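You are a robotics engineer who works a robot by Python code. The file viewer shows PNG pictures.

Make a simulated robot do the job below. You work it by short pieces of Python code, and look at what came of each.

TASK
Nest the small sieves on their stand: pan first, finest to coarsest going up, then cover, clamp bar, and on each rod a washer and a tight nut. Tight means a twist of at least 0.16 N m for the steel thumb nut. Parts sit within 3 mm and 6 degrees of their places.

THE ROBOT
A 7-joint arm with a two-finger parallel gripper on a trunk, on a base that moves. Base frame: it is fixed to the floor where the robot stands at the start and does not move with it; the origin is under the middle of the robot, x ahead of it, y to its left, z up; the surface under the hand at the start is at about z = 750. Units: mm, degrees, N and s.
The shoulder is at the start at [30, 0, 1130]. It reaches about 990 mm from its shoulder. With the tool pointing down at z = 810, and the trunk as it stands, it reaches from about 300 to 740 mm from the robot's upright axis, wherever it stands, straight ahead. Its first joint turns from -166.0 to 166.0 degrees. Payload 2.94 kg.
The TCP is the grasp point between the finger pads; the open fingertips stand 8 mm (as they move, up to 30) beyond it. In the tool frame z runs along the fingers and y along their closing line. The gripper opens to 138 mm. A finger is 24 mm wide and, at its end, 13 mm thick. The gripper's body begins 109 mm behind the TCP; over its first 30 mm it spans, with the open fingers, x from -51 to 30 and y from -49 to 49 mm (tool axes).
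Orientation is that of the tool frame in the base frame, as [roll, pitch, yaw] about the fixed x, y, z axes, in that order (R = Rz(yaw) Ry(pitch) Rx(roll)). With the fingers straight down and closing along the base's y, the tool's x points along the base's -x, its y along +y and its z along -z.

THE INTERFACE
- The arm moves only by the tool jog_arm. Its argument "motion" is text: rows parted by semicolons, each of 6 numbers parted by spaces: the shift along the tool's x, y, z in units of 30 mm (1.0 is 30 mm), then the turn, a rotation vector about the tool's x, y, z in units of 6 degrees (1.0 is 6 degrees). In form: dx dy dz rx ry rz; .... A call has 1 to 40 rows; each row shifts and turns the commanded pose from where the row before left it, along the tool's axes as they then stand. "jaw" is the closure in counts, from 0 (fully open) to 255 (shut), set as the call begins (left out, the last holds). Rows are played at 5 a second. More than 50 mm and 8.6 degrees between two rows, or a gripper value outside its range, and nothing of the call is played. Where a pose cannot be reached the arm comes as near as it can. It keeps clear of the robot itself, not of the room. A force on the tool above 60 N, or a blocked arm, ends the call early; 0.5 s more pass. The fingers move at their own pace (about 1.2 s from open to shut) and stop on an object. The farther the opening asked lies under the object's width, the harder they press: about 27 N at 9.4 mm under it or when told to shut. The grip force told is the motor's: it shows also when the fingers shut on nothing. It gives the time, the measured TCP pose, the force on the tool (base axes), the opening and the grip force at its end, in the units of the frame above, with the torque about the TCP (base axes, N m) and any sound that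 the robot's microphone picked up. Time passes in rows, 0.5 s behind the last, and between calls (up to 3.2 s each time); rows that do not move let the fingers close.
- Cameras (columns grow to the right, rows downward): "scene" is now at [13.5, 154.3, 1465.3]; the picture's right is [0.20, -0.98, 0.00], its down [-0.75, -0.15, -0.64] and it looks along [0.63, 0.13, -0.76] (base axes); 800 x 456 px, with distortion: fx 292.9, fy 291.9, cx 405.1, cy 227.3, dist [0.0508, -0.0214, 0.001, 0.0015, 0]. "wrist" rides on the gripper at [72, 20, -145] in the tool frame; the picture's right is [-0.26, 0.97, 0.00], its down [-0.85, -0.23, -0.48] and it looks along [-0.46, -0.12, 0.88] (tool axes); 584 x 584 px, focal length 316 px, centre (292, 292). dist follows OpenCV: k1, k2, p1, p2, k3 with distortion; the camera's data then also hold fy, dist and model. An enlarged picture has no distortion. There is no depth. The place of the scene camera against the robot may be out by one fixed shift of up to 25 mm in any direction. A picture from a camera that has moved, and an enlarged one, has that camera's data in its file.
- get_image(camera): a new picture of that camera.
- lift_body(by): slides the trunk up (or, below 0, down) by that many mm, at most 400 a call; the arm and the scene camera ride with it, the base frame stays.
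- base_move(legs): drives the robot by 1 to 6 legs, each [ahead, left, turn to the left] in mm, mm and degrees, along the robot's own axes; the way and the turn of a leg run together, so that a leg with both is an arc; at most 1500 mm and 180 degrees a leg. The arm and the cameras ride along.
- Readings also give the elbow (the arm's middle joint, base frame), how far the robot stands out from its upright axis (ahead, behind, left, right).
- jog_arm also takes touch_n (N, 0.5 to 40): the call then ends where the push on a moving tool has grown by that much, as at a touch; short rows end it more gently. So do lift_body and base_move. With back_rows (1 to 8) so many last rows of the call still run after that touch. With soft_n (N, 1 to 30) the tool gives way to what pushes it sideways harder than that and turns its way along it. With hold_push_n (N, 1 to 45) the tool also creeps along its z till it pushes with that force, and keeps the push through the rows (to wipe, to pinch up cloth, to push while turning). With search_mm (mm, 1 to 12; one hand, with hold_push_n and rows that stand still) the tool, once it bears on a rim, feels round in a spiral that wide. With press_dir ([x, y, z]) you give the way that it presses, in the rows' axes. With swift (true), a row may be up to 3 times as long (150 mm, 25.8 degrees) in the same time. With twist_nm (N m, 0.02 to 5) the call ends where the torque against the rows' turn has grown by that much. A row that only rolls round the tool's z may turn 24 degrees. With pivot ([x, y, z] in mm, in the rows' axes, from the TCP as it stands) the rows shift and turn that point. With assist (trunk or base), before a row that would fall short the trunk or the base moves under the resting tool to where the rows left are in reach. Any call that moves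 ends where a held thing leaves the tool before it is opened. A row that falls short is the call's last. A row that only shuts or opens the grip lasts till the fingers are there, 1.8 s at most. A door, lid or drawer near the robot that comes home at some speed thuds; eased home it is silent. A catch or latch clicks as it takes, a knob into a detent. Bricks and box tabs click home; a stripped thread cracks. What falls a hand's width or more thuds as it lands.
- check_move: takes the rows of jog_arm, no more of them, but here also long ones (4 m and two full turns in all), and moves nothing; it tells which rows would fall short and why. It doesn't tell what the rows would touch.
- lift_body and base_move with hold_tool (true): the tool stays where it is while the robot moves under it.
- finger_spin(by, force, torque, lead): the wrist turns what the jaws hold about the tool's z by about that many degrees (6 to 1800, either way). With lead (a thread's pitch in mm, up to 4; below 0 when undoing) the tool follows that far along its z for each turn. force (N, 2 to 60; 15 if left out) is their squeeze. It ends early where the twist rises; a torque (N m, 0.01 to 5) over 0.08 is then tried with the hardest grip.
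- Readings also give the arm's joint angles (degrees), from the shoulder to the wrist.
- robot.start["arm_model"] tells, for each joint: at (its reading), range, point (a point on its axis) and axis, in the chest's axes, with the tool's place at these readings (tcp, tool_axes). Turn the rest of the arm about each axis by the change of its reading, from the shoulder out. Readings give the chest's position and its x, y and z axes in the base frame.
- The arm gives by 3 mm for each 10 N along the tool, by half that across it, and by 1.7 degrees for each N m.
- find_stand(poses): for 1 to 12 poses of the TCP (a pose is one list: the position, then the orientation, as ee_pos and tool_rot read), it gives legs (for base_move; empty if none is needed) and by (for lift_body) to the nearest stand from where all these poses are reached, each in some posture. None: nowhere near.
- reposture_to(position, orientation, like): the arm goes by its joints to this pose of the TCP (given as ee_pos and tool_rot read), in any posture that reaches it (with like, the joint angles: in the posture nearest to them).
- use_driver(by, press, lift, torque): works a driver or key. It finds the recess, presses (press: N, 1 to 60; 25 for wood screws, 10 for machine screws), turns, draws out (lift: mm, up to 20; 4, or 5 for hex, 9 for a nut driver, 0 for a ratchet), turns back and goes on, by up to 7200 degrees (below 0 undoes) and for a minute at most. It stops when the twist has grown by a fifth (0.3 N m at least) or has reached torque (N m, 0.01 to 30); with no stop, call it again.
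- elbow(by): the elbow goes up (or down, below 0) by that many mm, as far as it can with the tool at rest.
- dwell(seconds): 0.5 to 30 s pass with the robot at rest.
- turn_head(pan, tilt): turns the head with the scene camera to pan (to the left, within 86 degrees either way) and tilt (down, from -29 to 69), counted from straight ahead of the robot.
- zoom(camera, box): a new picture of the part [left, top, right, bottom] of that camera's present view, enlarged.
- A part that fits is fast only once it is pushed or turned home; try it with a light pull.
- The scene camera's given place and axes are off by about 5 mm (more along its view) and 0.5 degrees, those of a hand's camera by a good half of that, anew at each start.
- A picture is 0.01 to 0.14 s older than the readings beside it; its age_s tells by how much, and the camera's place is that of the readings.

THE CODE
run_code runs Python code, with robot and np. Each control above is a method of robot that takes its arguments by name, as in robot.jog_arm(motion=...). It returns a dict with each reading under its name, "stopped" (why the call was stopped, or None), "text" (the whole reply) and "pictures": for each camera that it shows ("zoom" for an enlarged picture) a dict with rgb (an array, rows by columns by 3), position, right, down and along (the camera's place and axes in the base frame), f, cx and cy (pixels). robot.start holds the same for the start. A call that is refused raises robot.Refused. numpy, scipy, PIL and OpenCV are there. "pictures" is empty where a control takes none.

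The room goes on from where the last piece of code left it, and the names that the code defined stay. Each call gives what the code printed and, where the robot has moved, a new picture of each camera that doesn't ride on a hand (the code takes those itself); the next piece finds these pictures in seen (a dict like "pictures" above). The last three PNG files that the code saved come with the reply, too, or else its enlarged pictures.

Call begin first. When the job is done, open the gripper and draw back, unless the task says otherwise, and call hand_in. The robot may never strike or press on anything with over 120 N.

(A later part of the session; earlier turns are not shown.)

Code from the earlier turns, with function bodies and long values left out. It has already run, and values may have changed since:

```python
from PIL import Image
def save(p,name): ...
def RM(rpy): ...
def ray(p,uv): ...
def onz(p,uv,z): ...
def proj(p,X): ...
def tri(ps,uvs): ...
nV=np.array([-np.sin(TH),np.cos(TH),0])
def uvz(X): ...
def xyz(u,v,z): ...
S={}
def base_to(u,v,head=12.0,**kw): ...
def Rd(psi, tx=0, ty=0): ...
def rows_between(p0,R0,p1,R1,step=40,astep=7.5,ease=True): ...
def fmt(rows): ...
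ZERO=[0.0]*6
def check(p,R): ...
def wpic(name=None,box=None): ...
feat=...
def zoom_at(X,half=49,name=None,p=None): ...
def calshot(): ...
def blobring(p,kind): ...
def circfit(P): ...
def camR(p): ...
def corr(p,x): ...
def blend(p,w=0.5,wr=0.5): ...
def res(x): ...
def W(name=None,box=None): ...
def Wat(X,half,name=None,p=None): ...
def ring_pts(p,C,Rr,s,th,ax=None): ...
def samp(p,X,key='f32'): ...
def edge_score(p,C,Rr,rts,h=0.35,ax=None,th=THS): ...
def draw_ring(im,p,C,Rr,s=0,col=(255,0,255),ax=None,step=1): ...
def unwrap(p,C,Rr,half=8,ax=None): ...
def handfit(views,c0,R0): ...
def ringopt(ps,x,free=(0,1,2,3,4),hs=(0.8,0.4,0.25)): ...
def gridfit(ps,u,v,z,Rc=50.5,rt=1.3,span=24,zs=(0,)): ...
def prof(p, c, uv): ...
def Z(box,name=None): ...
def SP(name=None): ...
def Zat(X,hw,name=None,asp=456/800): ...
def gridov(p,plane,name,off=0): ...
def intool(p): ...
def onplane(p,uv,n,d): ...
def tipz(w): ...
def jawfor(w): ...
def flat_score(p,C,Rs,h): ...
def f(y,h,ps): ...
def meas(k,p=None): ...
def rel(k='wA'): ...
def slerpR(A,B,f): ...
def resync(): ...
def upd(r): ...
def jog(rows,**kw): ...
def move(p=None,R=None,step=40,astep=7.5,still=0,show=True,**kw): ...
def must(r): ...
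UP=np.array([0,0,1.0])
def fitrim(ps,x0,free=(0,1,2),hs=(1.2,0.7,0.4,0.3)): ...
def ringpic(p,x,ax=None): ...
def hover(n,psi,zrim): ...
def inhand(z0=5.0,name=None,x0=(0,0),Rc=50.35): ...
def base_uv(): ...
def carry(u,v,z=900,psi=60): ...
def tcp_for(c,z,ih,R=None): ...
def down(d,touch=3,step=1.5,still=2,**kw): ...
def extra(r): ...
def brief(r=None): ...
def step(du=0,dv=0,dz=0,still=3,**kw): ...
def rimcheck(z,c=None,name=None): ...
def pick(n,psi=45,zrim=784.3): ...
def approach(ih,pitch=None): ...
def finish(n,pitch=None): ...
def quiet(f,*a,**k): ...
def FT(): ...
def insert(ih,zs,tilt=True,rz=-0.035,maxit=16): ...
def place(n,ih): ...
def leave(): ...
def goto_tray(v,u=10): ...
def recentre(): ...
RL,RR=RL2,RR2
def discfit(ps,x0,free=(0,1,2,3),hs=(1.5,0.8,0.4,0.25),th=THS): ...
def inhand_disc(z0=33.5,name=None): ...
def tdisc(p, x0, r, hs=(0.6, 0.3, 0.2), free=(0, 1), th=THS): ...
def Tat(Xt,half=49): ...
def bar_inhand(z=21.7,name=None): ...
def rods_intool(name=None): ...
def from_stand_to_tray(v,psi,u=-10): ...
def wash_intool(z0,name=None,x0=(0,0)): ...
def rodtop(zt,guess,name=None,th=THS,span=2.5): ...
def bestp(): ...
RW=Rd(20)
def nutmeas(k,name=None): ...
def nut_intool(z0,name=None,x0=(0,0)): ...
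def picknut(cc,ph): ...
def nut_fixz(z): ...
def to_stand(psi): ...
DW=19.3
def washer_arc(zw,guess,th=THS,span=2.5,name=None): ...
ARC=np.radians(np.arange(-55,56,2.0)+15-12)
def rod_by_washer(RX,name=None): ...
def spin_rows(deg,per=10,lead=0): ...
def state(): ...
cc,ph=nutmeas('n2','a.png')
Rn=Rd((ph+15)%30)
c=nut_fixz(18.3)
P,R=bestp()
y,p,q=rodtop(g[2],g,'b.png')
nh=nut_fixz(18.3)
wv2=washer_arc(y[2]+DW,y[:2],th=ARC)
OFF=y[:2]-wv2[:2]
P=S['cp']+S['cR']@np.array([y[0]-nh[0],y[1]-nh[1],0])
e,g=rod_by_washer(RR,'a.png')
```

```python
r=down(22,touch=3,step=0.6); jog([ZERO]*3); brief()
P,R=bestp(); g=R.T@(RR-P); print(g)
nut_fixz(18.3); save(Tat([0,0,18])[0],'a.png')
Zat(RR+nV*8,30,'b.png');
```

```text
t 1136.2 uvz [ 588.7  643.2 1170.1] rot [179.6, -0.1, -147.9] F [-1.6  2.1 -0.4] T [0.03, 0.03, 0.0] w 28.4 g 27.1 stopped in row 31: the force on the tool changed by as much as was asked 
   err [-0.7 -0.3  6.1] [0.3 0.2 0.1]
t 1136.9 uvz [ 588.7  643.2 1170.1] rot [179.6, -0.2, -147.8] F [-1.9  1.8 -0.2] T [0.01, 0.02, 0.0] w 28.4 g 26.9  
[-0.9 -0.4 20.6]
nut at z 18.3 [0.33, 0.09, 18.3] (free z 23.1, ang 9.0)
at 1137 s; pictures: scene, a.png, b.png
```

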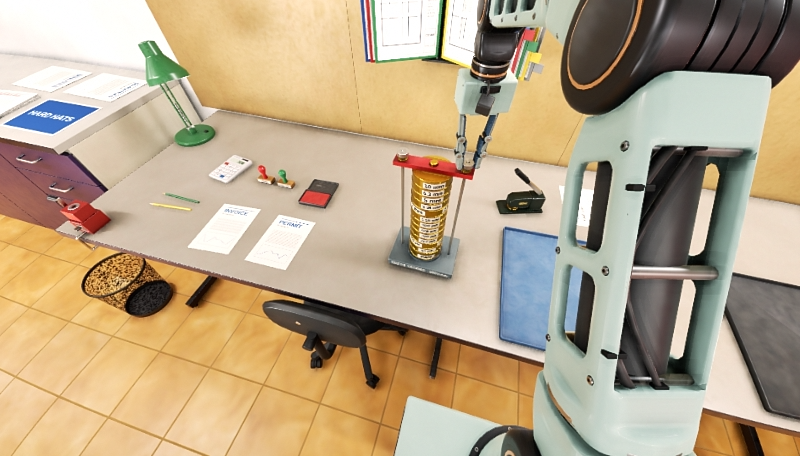

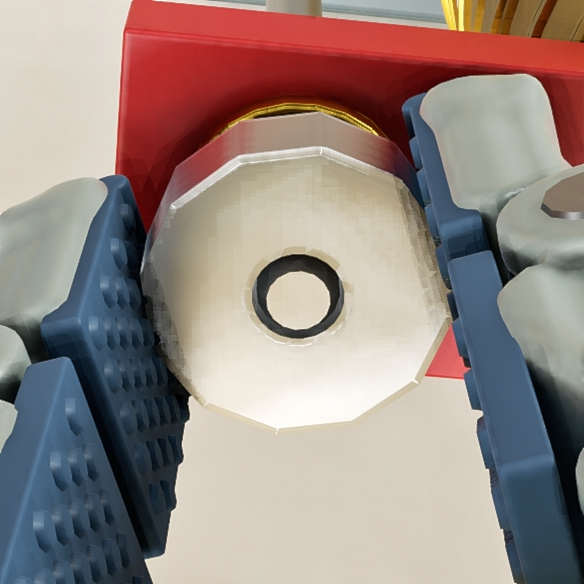

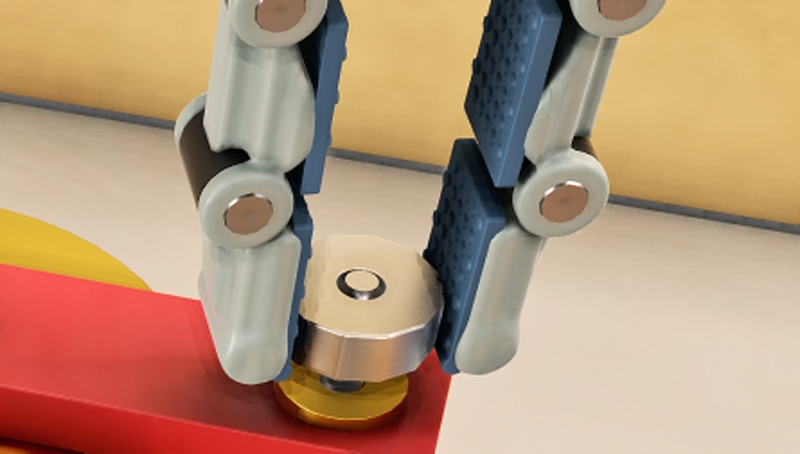

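```python
step(du=-0.4,dv=0.4)
r=jog(spin_rows(120)+[ZERO]*2,hold_push_n=3,twist_nm=0.12); brief(); state()
r=upd(robot.finger_spin(by=360,force=15,torque=0.07,lead=1.25)); brief(); state()
y,q=nut_intool(19,'a.png'); P,R=bestp(); print('nut top',uvz(P+R@y[:3]))
Zat(xyz(591,722,1130),45,'b.png');
```

```text
t 1137.8 uvz [ 588.6  643.2 1170.1] rot [179.7, -0.1, -147.8] F [-1.1  0.6 -0. ] T [0.01, 0.03, 0.02] w 28.4 g 26.5  
t 1140.8 uvz [ 588.9  643.4 1168.7] rot [179.8, -0.3, 92.0] F [1.6 3.5 2.2] T [0.07, 0.07, 0.04] w 28.4 g 26.6  
J7 108.6 ["joints allow a turn about the tool's z of: [70.0, -310.0]"]
t 1165.0 uvz [ 588.3  643.1 1168.7] rot [-179.8, -0.5, 91.7] F [-0.1 -0.2  0.1] T [0.03, 0.0, 0.0] w 41.8 g 0.0  fingers rolled: 360.0 | strokes: 3
J7 109.1 []
nut [-0.66, -0.73, 21.38, 8.2] 12.6
nut top [ 587.7  642.8 1146.1]
at 1165 s; pictures: scene, a.png, b.png
```

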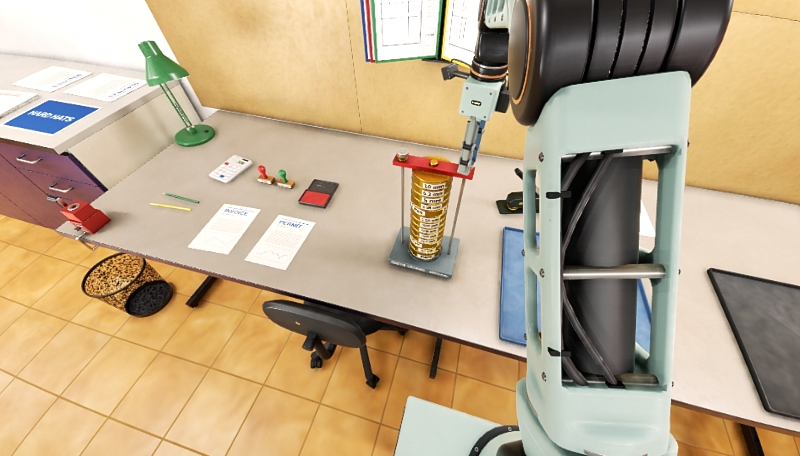

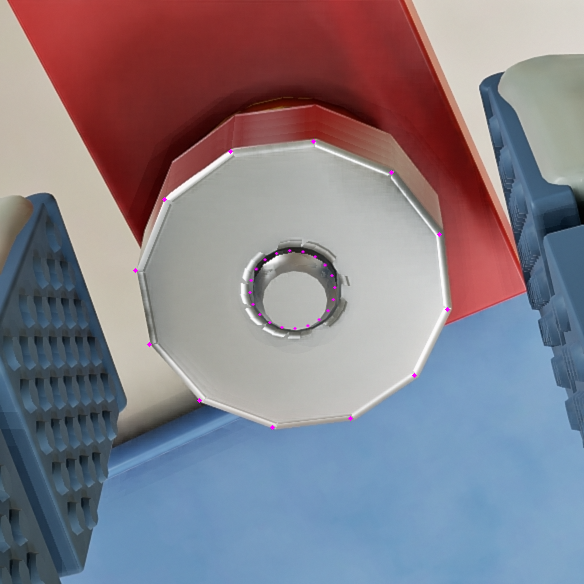

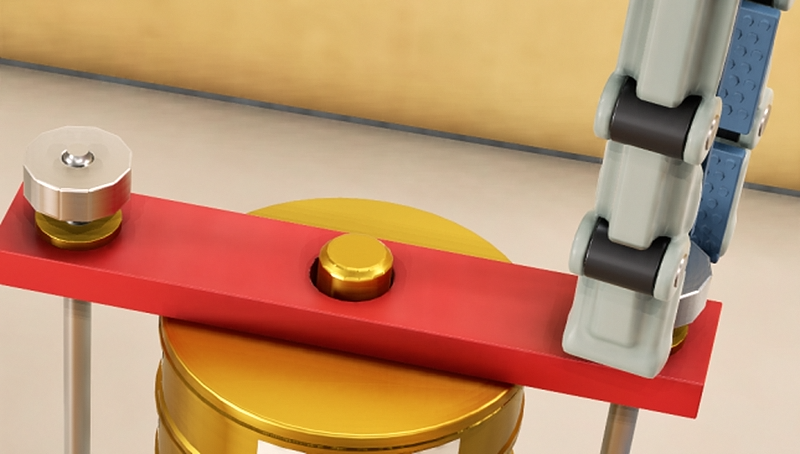

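```python
def sideview(names=('a.png','b.png')):
    must(move(xyz(450,660,1215),Rd(0),show=False))
    must(move(xyz(430,430,1290),Rd(0),show=False))
    r=upd(robot.lift_body(by=-390)); print(r['stopped'],r['trunk travel left (down, up)'],uvz(S['p']))
    r=upd(robot.turn_head(pan=5,tilt=5)); print(r['head pan, tilt'],extra(r))
    z=Zat(xyz(591,722+12,1130),67,names[0]); print(uvz(z['position']))
    return z
must(move(S['cp']+UP*45,step=12,show=False))
must(move(S['cp'],Rd(0),show=False))
sv=sideview()
```

```text
None [-52.0, 402.0] [431.3 430.4 901.5]
[5.0, 5.0] 
[  52.   634.7 1258.2]
at 1181 s; pictures: scene, a.png
```

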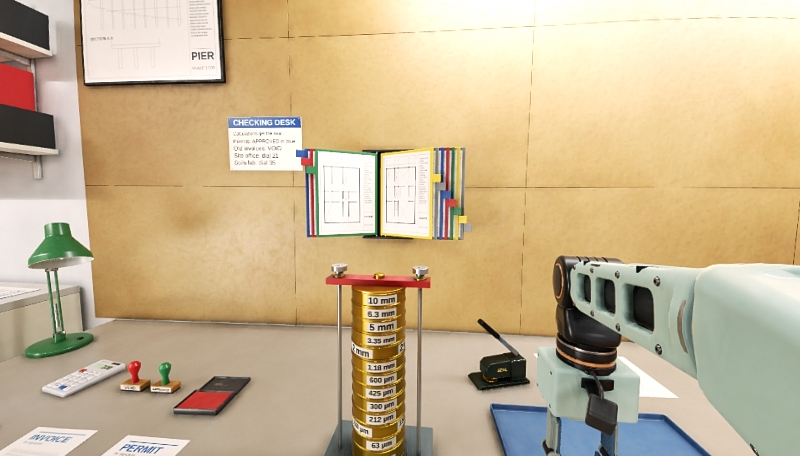

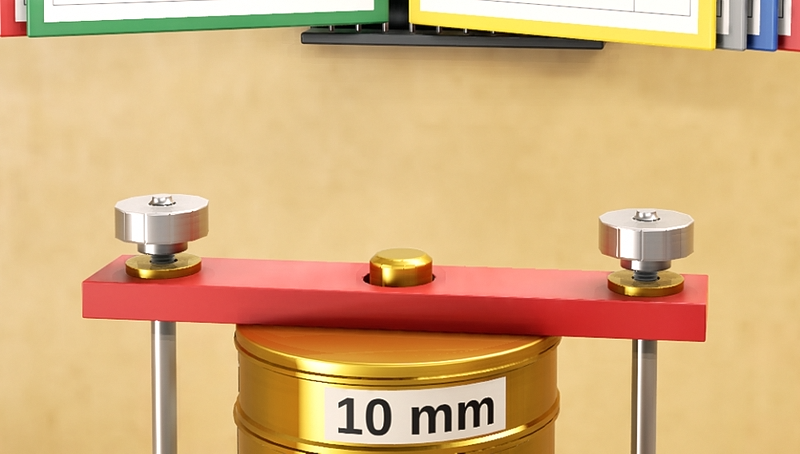

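```python
def nutcrop(z,name):
    a=z['rgb'][180:300,100:230]; b=z['rgb'][190:310,580:710]
    Image.fromarray(np.hstack([a,b])).resize((1300,600),Image.BICUBIC).save(name)
nutcrop(sv,'a.png'); print(sv['f']/((RL-sv['position'])@sv['along']),sv['f']/((RR-sv['position'])@sv['along']))
```

```text
3.1211866665122394 3.2255835702054765
at 1181 s; pictures: a.png
```

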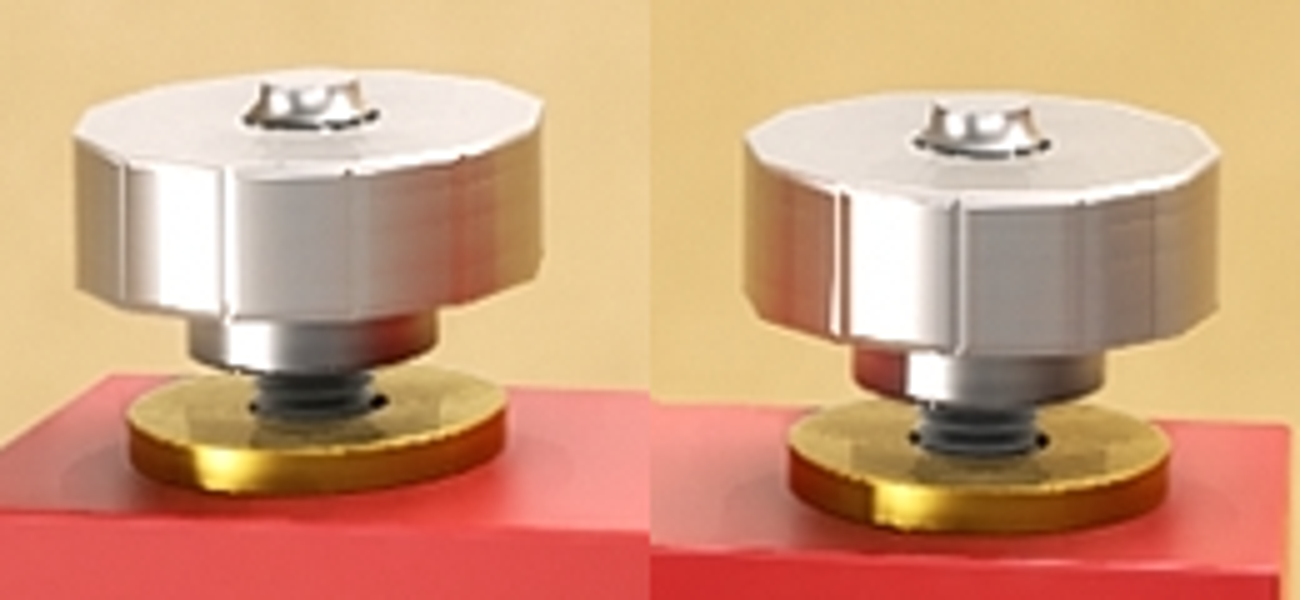

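```python
def back_up():
    r=upd(robot.lift_body(by=390)); upd(robot.turn_head(pan=15,tilt=50))
    must(move(xyz(450,640,1215),Rd(20),show=False))
NZ={'L':1147.0,'R':1147.0}; RXS={'L':np.array(xyz(592.3,800.1,0)),'R':np.array(xyz(589.1,643.4,0))}
def on_nut(k,psi=20,name=None):
    Rk=Rd(psi); X=RXS[k]
    must(move(np.r_[X[:2],max(S['cp'][2],1200)],Rk,step=25,jaw=jawfor(42),show=False))
    must(move(np.r_[X[:2],NZ[k]+34],Rk,step=10,still=1,show=False))
    must(move(np.r_[X[:2],NZ[k]+18.5],Rk,step=3,touch_n=4,still=2,show=False))
    for i in range(3):
        P,R=bestp(); zt=P[2]-NZ[k]; c=nut_fixz(zt); g=R.T@(np.r_[X[:2],NZ[k]]-P); print('  readings',g)
        e=0.65*c[:2]+0.35*g[:2]
        if np.linalg.norm(e)<0.45: break
        must(move(S['cp']+S['cR']@np.r_[e,0],Rk,step=2,still=2,show=False))
    if name: save(Tat([0,0,18])[0],name)
back_up(); on_nut('R',psi=-40)
r=upd(robot.finger_spin(by=1080,force=15,torque=0.07,lead=1.25)); brief(); state()
NZ['R']-=r.get('fingers rolled',1080)/360*1.25
y,q=nut_intool(19,'a.png'); P,R=bestp(); print('nut top',uvz(P+R@y[:3]))
```

```text
nut at z 19.35503797573824 [-0.39, 0.41, 19.36] (free z 17.7, ang 7.9)
  readings [ 0.5 -0.  19.4]
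t 1259.7 uvz [ 589.8  643.2 1163.4] rot [179.9, -0.7, 151.7] F [ 0.4 -0.   0.3] T [-0.0, -0.02, 0.02] w 44.5 g 0.0 the twist at the wrist rose to the torque asked for fingers rolled: 936.0 | strokes: 8 | stopped: the twist at the wrist rose to the torque asked for
J7 53.6 []
nut [0.5, -0.11, 18.26, -11.84] 12.9
nut top [ 589.8  644.4 1145.5]
at 1260 s; pictures: scene, a.png
```

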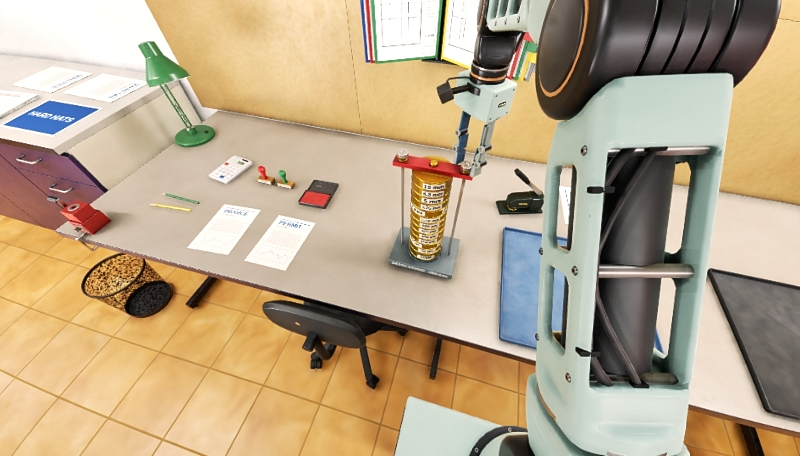

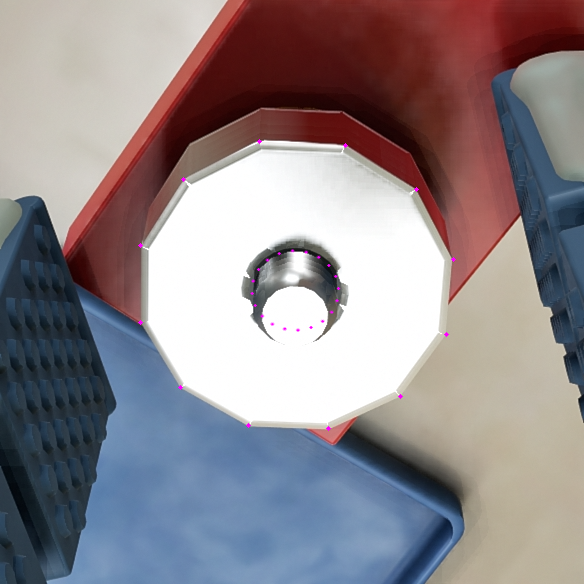

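```python
must(move(S['cp']+UP*50,step=12,show=False))
must(move(S['cp'],Rd(0),show=False))
sv2=sideview(('b.png',)); nutcrop(sv2,'a.png')
```

```text
None [-52.0, 402.0] [430.1 429.4 901.4]
[5.1, 4.9] 
[  51.9  634.9 1255.8]
at 1274 s; pictures: scene, b.png, a.png
```

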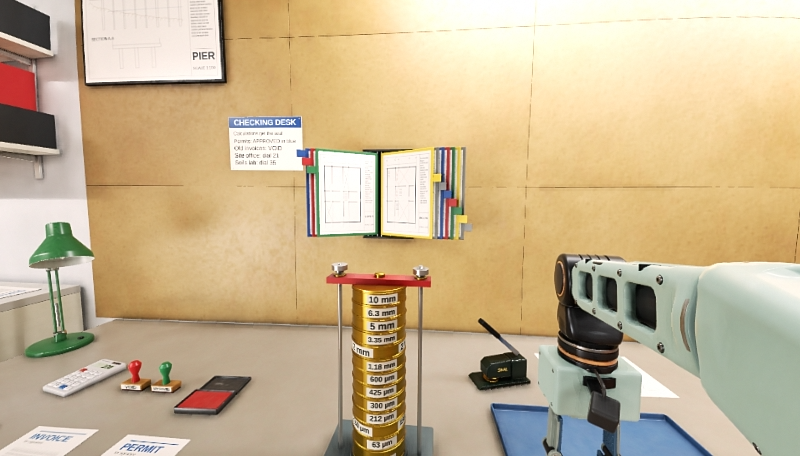

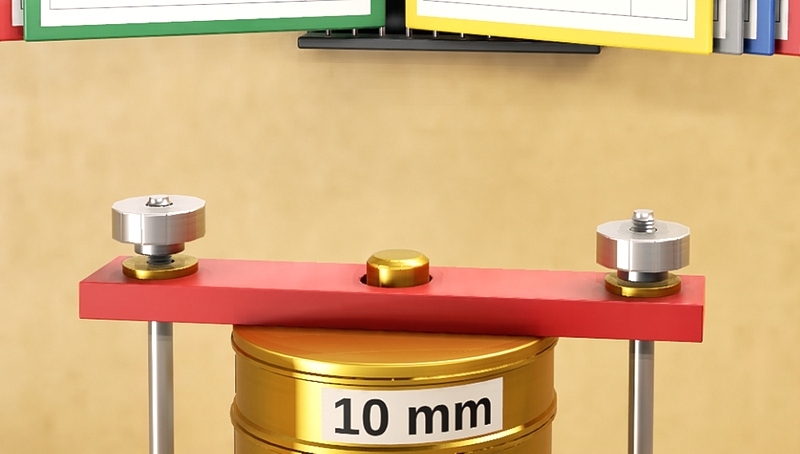

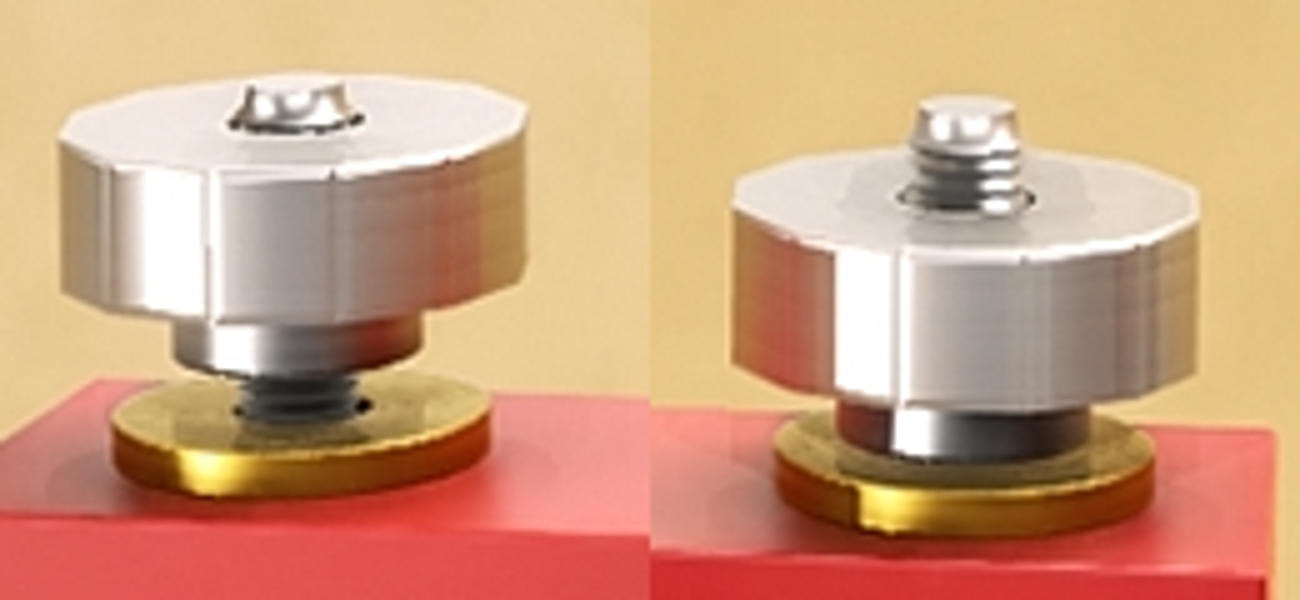

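```python
NZ['R']=1143.8
back_up(); on_nut('L',psi=-20)
r=upd(robot.finger_spin(by=960,force=15,torque=0.07,lead=1.25)); brief(); state()
NZ['L']-=r.get('fingers rolled',960)/360*1.25
y,q=nut_intool(19,'a.png'); P,R=bestp(); print('nut top',uvz(P+R@y[:3]))
```

```text
nut at z 18.704343549214627 [2.09, -0.54, 18.7] (free z 17.5, ang -2.0)
  readings [ 1.2  0.5 18.7]
nut at z 17.895066975815098 [0.36, -0.28, 17.9] (free z 17.2, ang -2.0)
  readings [-0.6  0.3 17.9]
t 1351.5 uvz [ 591.8  800.3 1161.8] rot [179.4, -0.2, -161.3] F [-0.3 -0.2 -0.2] T [0.01, -0.0, -0.01] w 44.1 g 0.0 the twist at the wrist rose to the torque asked for fingers rolled: 913.0 | strokes: 8 | stopped: the twist at the wrist rose to the torque asked for
J7 23.9 []
nut [0.39, 0.03, 16.18, 2.74] 13.1
nut top [ 591.1  800.8 1144.8]
at 1352 s; pictures: scene, a.png
```

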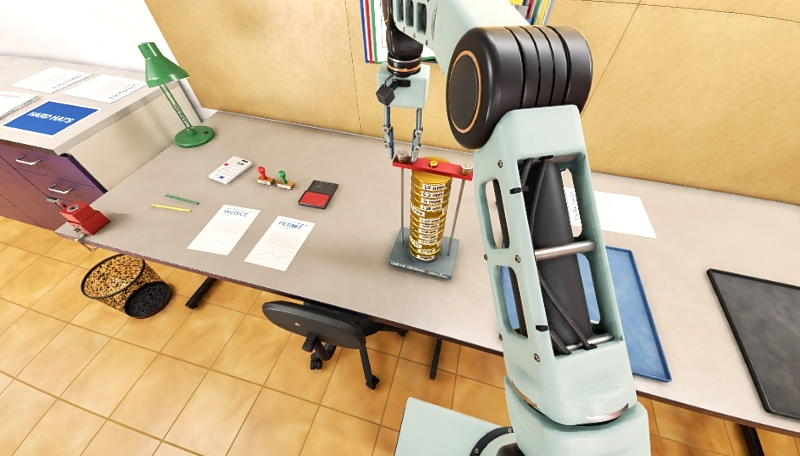

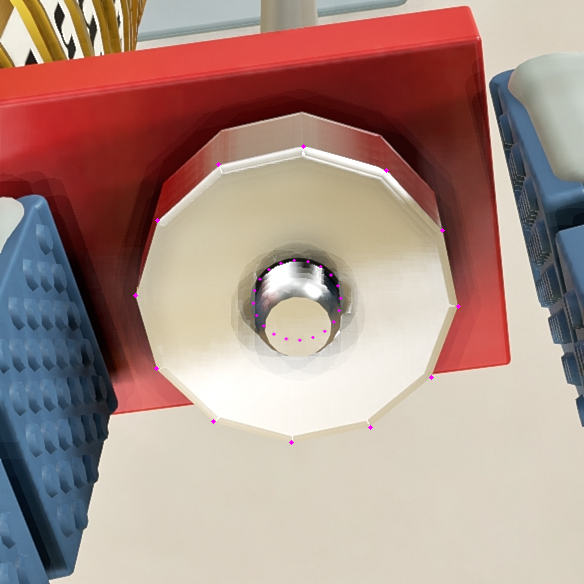

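```python
def Tz(n=3):
    v=[]
    for i in range(n): v.append(jog([ZERO]*2)['torque'][2])
    return float(np.mean(v))
def tighten(target,maxdeg=100,stepdeg=4):
    t0=Tz(4); jog([ZERO]*2,jaw=jawfor(34)); jog([ZERO]*4,jaw=255); brief(); tot=0
    print('zero',round(t0,3),'gripped',round(Tz(),3),'ang',quiet(nut_intool,17.5)[0][3].round(1))
    while tot<maxdeg:
        r=jog(spin_rows(stepdeg,per=2)+[ZERO]*2); tot+=stepdeg
        t=Tz(3)-t0; y,_=quiet(nut_intool,17.5)
        print(tot,'Tz %.3f'%t,'yaw',S['r']['tool_rot'][2],'ang %.1f'%((y[3]+15)%30-15),'w',S['r']['gripper_width'],'F',FT()[0],r['stopped'] or '',[l for l in r['text'].split('\n') if 'sound' in l or 'heard' in l])
        if abs(t)>=target or r['stopped']: break
    return t
t=tighten(0.2,maxdeg=40)
save(Tat([0,0,18])[0],'a.png')
```

```text
t 1355.7 uvz [ 591.9  800.4 1161.8] rot [179.4, -0.2, -161.4] F [-0.1  0.2 -0.1] T [-0.03, 0.02, -0.04] w 29.2 g 27.0  
zero 0.005 gripped -0.037 ang 2.2
4 Tz -0.038 yaw -165.3 ang -2.3 w 28.9 F [ 0.   0.2 -0.1]  []
8 Tz 0.038 yaw -169.3 ang -5.9 w 28.2 F [-0.2 -0.7  0. ]  []
12 Tz 0.105 yaw -173.2 ang -6.3 w 28.2 F [-1.4 -0.8 -3. ]  []
16 Tz 0.165 yaw -177.2 ang -6.0 w 27.6 F [-2.2 -1.3 -2.9]  []
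20 Tz 0.185 yaw 179.1 ang -7.2 w 27.6 F [-1.5 -0.9 -3. ]  []
24 Tz 0.235 yaw 175.1 ang -7.8 w 27.6 F [-1.6 -0.9 -3.1]  []
at 1372 s; pictures: scene, a.png
```

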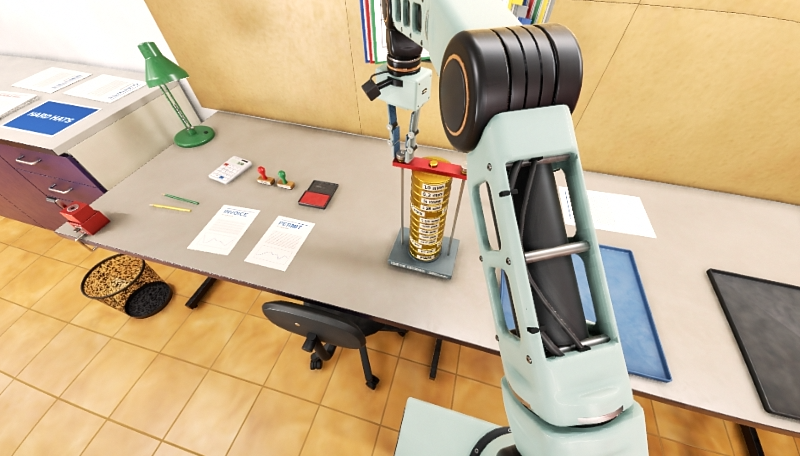

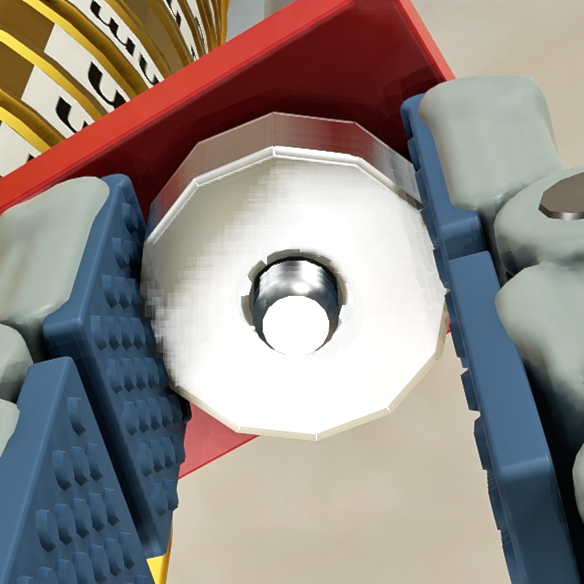

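```python
jog(spin_rows(3.5,per=2)+[ZERO]*2); print('Tz',Tz(6),'ang',quiet(nut_intool,17.5)[0][3].round(1),extra(S['r']))
jog([ZERO]*4,jaw=jawfor(42)); resync(); brief()
y,q=nut_intool(17.5); print('left nut angle',S['r']['tool_rot'][2]-y[3])
must(move(S['cp']+UP*50,step=12,show=False))
on_nut('R',psi=20)
t=tighten(0.2,maxdeg=60)
save(Tat([0,0,18])[0],'a.png')
```

```text
Tz 0.2733333333333334 ang -7.8 mean force: [-1.58, -1.49, -3.28]
t 1377.9 uvz [ 591.9  800.5 1162. ] rot [179.3, -0.8, 171.1] F [-0.2 -0.1 -0.9] T [-0.0, -0.01, 0.01] w 41.6 g 0.2  
nut [0.48, -0.11, 16.01, 22.15] 13.6
left nut angle 148.95082182235063
nut at z 18.266989890155173 [-0.46, 0.91, 18.27] (free z 17.4, ang -11.8)
  readings [ 0.4  0.8 18.3]
nut at z 17.903069262203644 [-0.15, -0.03, 17.9] (free z 17.5, ang -12.6)
  readings [-0.2 -1.6 17.9]
nut at z 17.902242591091635 [-0.14, -0.02, 17.9] (free z 17.4, ang 18.1)
  readings [-0.1 -1.6 17.9]
t 1391.2 uvz [ 590.   645.4 1162.6] rot [179.9, 0.2, -147.6] F [-0.4  1.3 -0.2] T [0.05, -0.0, 0.02] w 30.2 g 26.8  
zero 0.018 gripped 0.007 ang 19.4
4 Tz 0.146 yaw -151.4 ang -10.4 w 30.2 F [-1.2  3.3 -0.1]  []
8 Tz 0.186 yaw -155.5 ang -10.5 w 30.2 F [-0.4  3.   0.2]  []
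12 Tz 0.203 yaw -159.2 ang -12.8 w 30.2 F [-1.3  2.6  0.5]  []
at 1400 s; pictures: scene, a.png
```

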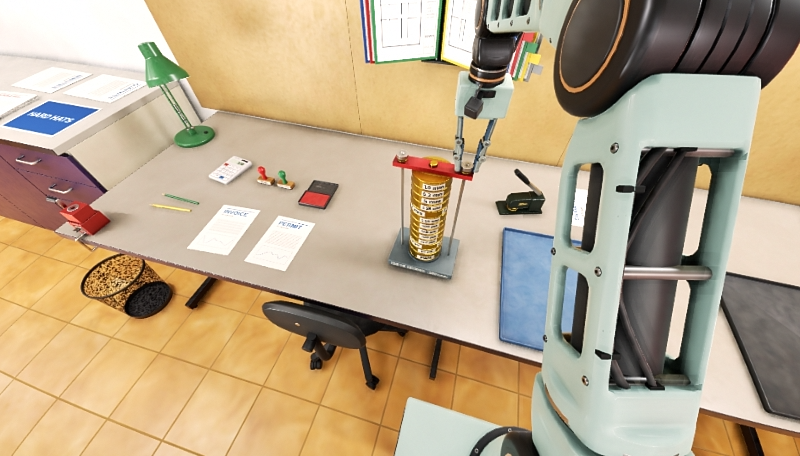

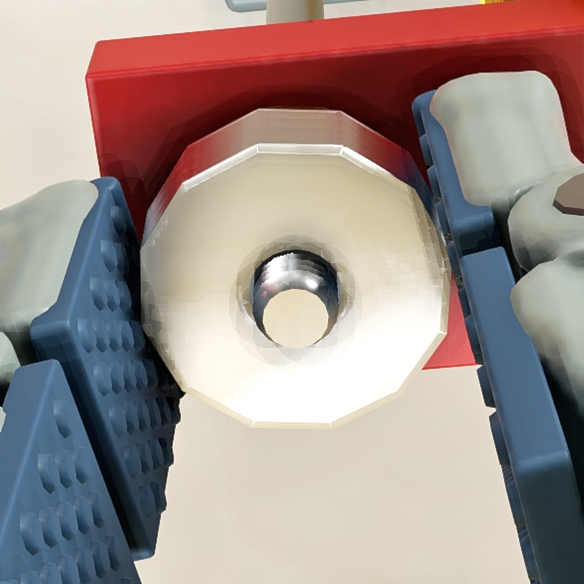

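```python
for i in range(6):
    jog(spin_rows(3,per=2)+[ZERO]*2); t=Tz(6); print('Tz %.3f'%t,'yaw',S['r']['tool_rot'][2],'ang',quiet(nut_intool,17.5)[0][3].round(1),'w',S['r']['gripper_width'],extra(S['r']))
    if t>0.26: break
save(Tat([0,0,18])[0],'a.png')
```

```text
Tz 0.148 yaw -162.6 ang 13.1 w 30.2 mean force: [-1.04, 2.85, -0.21]
Tz 0.062 yaw -165.7 ang 10.4 w 30.2 mean force: [-1.12, 2.25, -0.12]
Tz 0.047 yaw -168.9 ang 7.1 w 29.2 mean force: [-1.59, 2.12, -0.09]
Tz 0.023 yaw -171.8 ang 4.0 w 29.1 mean force: [-1.89, 2.4, -0.2]
Tz -0.013 yaw -174.6 ang 2.0 w 29.1 mean force: [-1.86, 2.41, -0.07]
Tz -0.075 yaw -178.2 ang -1.7 w 28.5 mean force: [-1.44, 3.23, 0.37]
at 1423 s; pictures: scene, a.png
```

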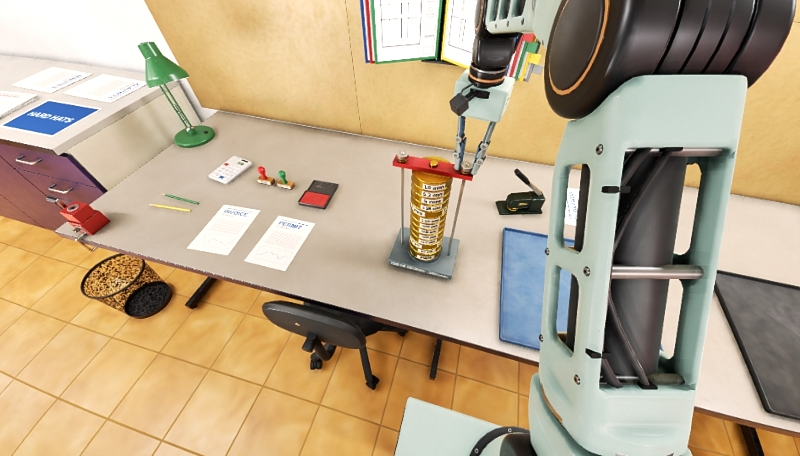

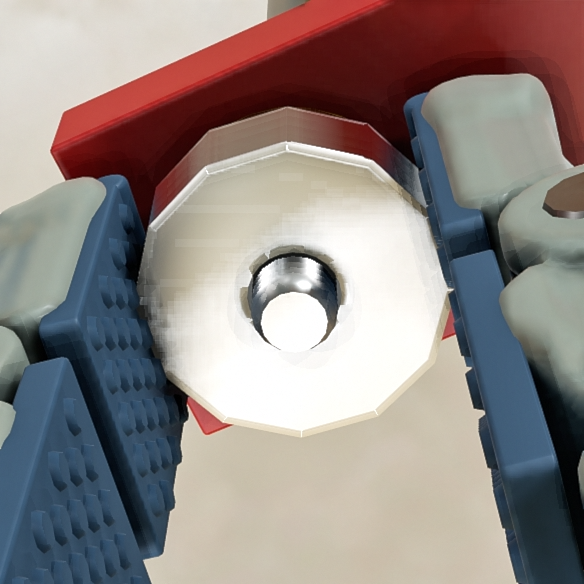

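```python
for i in range(10):
    jog(spin_rows(3,per=2)+[ZERO]*2); t=Tz(4); a=quiet(nut_intool,17.5)[0][3]; a=(a+15)%30-15
    print('Tz %.3f'%t,'yaw',S['r']['tool_rot'][2],'ang %.1f'%a,'nut %.1f'%(S['r']['tool_rot'][2]%360-a),'w',S['r']['gripper_width'],extra(S['r']))
    if t>0.26: break
save(Tat([0,0,18])[0],'a.png')
```

```text
Tz -0.075 yaw 179.2 ang -5.5 nut 184.7 w 28.0 mean force: [-1.59, 2.72, 0.03]
Tz 0.200 yaw 176.5 ang -8.6 nut 185.1 w 27.7 mean force: [1.56, 0.62, 0.23]
Tz 0.212 yaw 173.7 ang -7.0 nut 180.7 w 27.7 mean force: [1.59, 0.47, -0.09]
Tz 0.245 yaw 170.9 ang -7.1 nut 178.0 w 27.7 mean force: [2.14, 0.91, 0.19]
Tz 0.278 yaw 167.5 ang -7.2 nut 174.7 w 27.7 mean force: [1.72, 0.72, -0.27]
at 1438 s; pictures: scene, a.png
```

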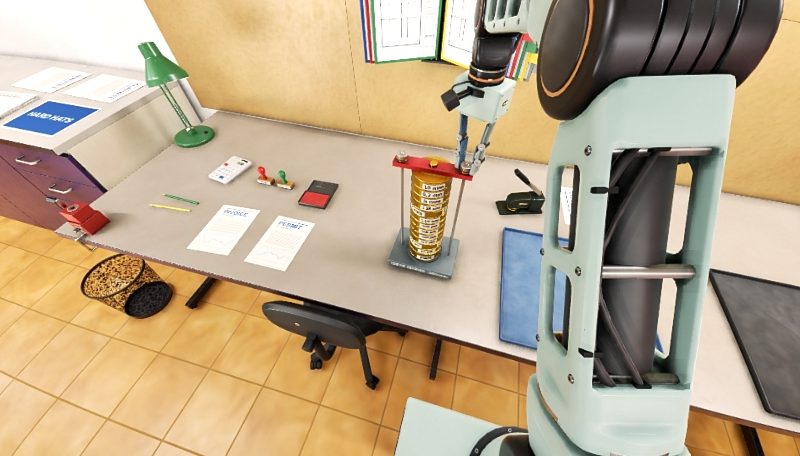

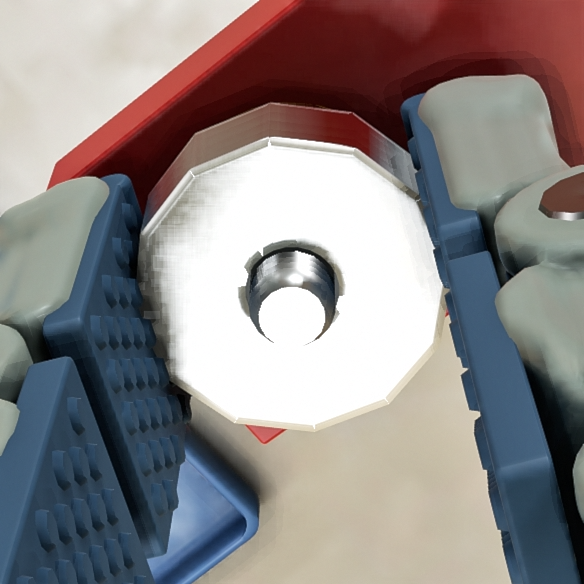

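```python
jog([ZERO]*4,jaw=jawfor(42)); resync(); brief()
y,q=nut_intool(17.5); print('right nut angle',(S['r']['tool_rot'][2]-y[3])%30)
must(move(S['cp']+UP*50,step=12,show=False))
on_nut('L',psi=171.5-192)
y,q=nut_intool(17.5); print('left nut angle mod 30',(S['r']['tool_rot'][2]-y[3])%30,'was',148.95%30)
jog([ZERO]*2,jaw=jawfor(34)); jog([ZERO]*4,jaw=255); brief()
for i in range(8):
    jog(spin_rows(1.0,per=1)+[ZERO]*2); t=Tz(4); a=quiet(nut_intool,17.5)[0][3]; a=(a+15)%30-15
    print('Tz %.3f'%t,'yaw',S['r']['tool_rot'][2],'ang %.1f'%a,'nut %.1f'%((S['r']['tool_rot'][2]-a)%30),'w',S['r']['gripper_width'],extra(S['r']))
    if t>0.23: break
save(Tat([0,0,18])[0],'a.png')
```

```text
t 1440.1 uvz [ 589.9  643.9 1162.2] rot [-179.7, -0.3, 167.1] F [ 0.3  0.3 -0.7] T [0.0, 0.02, -0.01] w 41.5 g 0.0  
nut [0.85, 0.36, 17.62, -7.65] 13.2
right nut angle 24.7545586507093
nut at z 17.993099020114414 [0.71, -0.2, 17.99] (free z 17.6, ang -7.9)
  readings [-0.6  0.2 18. ]
nut [0.86, -0.15, 17.66, -7.81] 13.5
left nut angle mod 30 29.209089717780103 was 28.94999999999999
t 1449.6 uvz [ 591.3  800.1 1162.1] rot [179.8, 0.3, 171.4] F [0.1 0.1 0.1] T [0.05, -0.02, 0.01] w 27.5 g 27.5  
Tz 0.210 yaw 171.2 ang -9.2 nut 0.4 w 27.5 mean force: [-0.06, -0.06, -0.01]
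Tz 0.285 yaw 170.1 ang -7.1 nut 27.2 w 28.2 mean force: [0.62, -0.36, -0.17]
at 1455 s; pictures: scene, a.png
```

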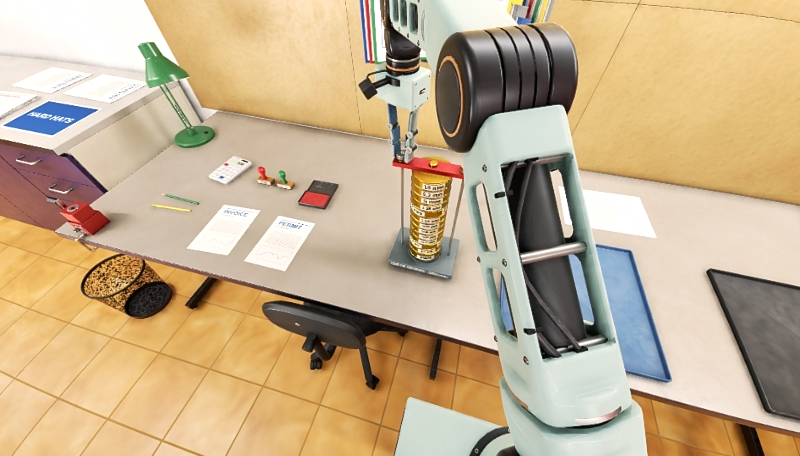

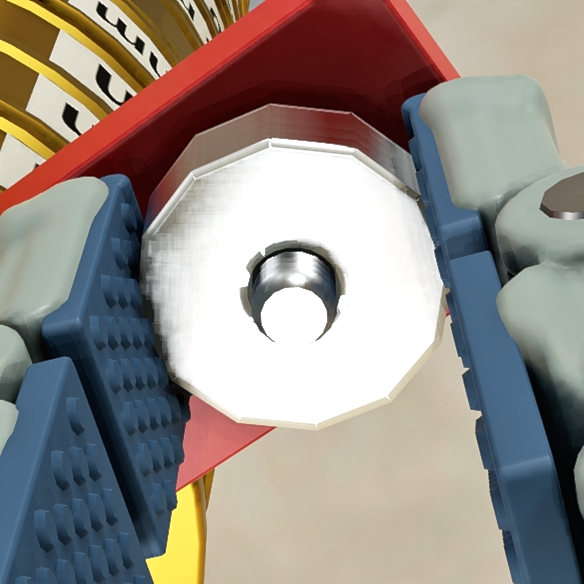

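```python
jog([ZERO]*4,jaw=jawfor(42)); resync(); brief()
must(move(S['cp']+UP*52,step=12,show=False))
must(move(xyz(591,722,1214),Rd(0),jaw=0,still=4,show=False))
topv=W(box=[150,110,450,410])
y,sc=discfit([topv],[591,722,1112.5,51.77],free=(0,1)); print('cover',y.round(1).tolist(),sc)
for k in 'LR':
    X=np.r_[RXS[k][:2],1144]; yy,sc=discfit([topv],[*uvz(X),14.7],free=(0,1),hs=(0.8,0.5)); print(k,yy.round(1).tolist())
sv3=sideview(('x.png',)); nutcrop(sv3,'a.png')
upd(robot.turn_head(pan=5,tilt=28))
z1=Zat(xyz(591,734,1040),130); z2=Zat(xyz(591,734,860),130)
Image.fromarray(np.hstack([z1['rgb'][:,180:620],z2['rgb'][:,180:620]])).resize((1320,681),Image.BICUBIC).save('b.png'); save(topv,'c.png')
```

```text
t 1456.5 uvz [ 591.3  800.2 1162. ] rot [180.0, 0.1, 169.6] F [-0.1  0.   0.1] T [0.0, 0.01, 0.0] w 42.0 g 0.1  
cover [591.3, 722.1, 1112.5, 51.8] 4.920156955718994
L [591.2, 800.3, 1144.0, 14.7]
R [588.7, 644.3, 1144.0, 14.7]
None [-51.0, 402.0] [429.3 429.7 899.7]
[5.1, 5.0] 
[  52.   634.9 1255.3]
at 1472 s; pictures: scene, a.png, b.png, c.png
```

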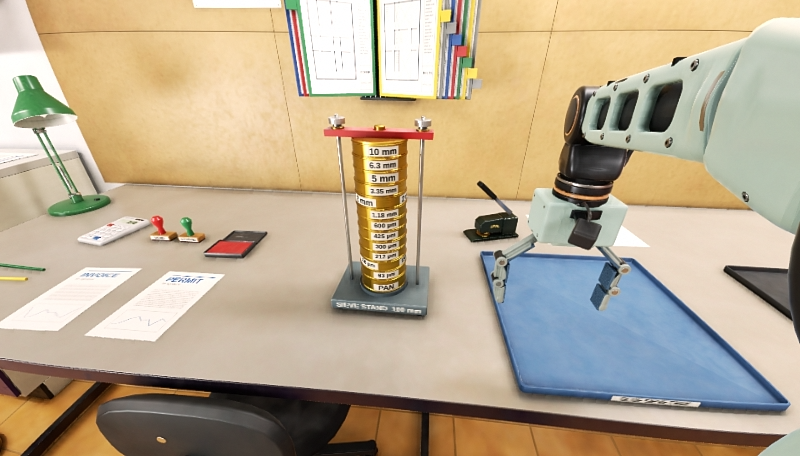

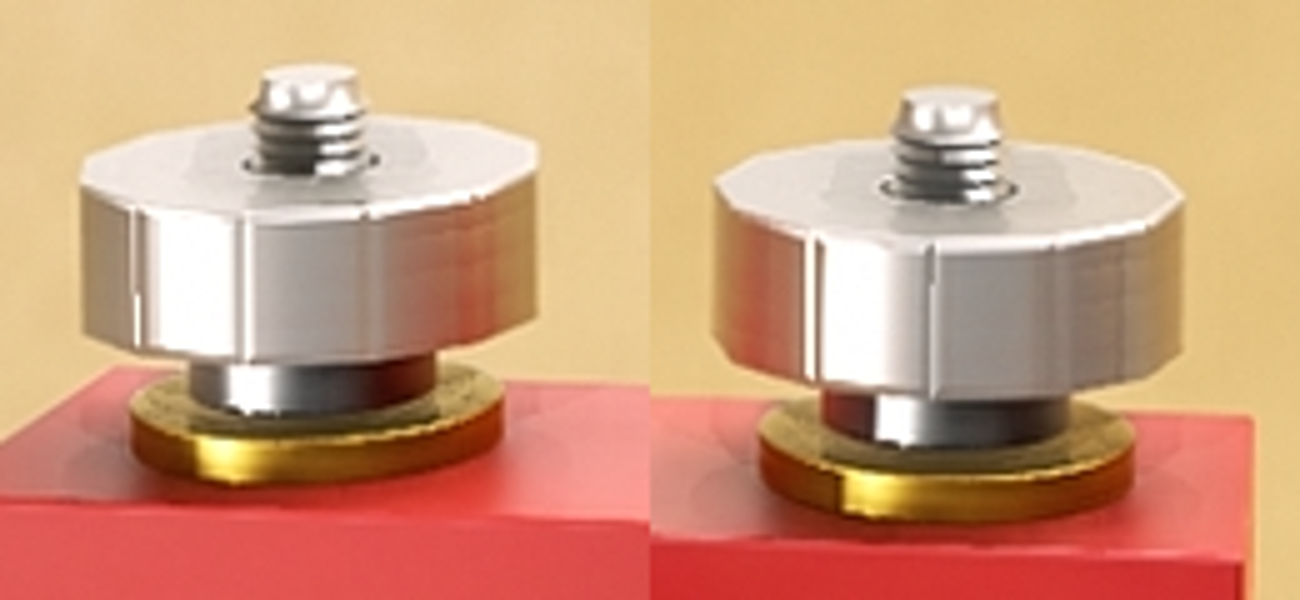

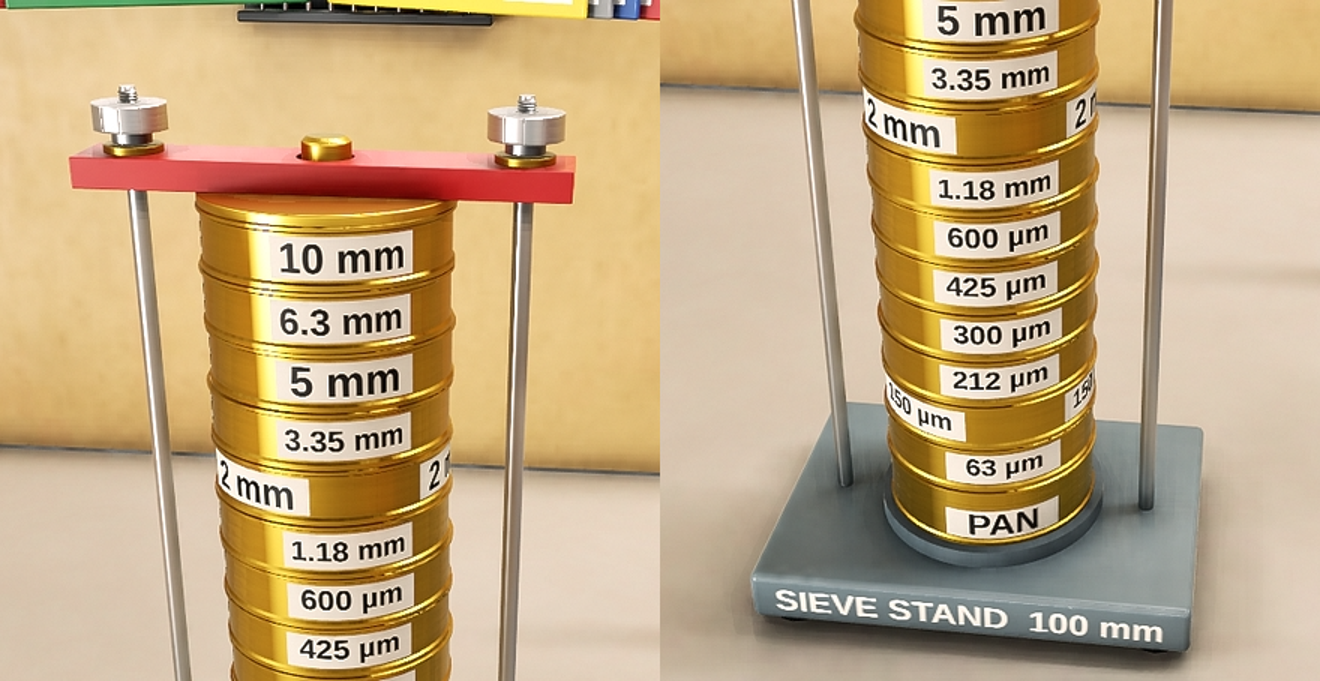

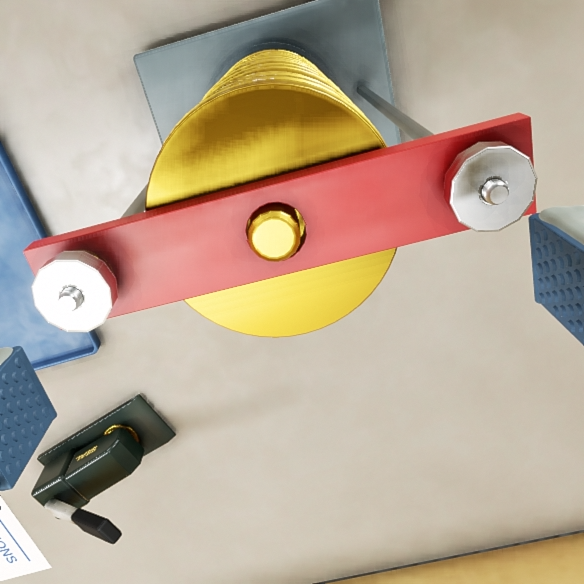

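```python
r=upd(robot.lift_body(by=300)); upd(robot.turn_head(pan=8,tilt=48)); brief()
SP('a.png');
```

```text
t 1477.1 uvz [ 430.5  430.  1201.1] rot [-179.9, -0.1, -167.8] F [ 0.2  1.2 -0.7] T [-0.01, -0.02, -0.01] w 138.0 g 0.0
at 1477 s; pictures: scene, a.png
```

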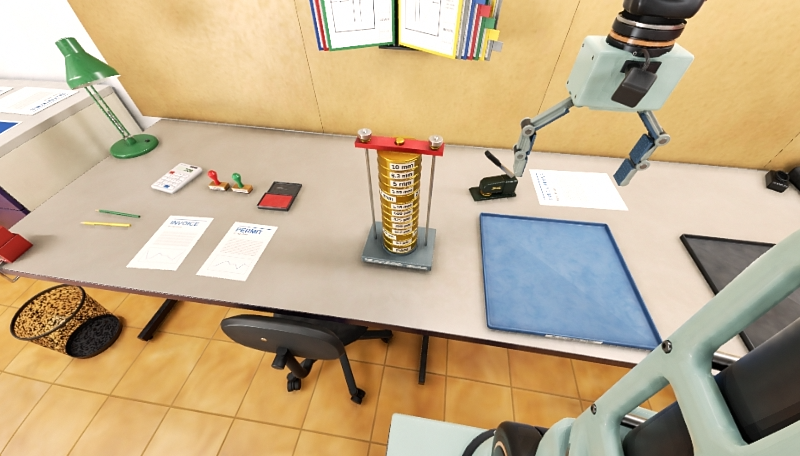

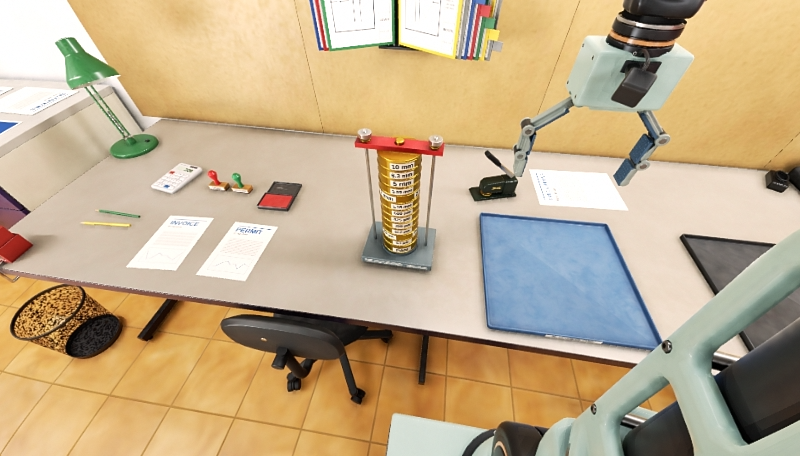

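Request:
hand_in()

```text
Handed in.
```

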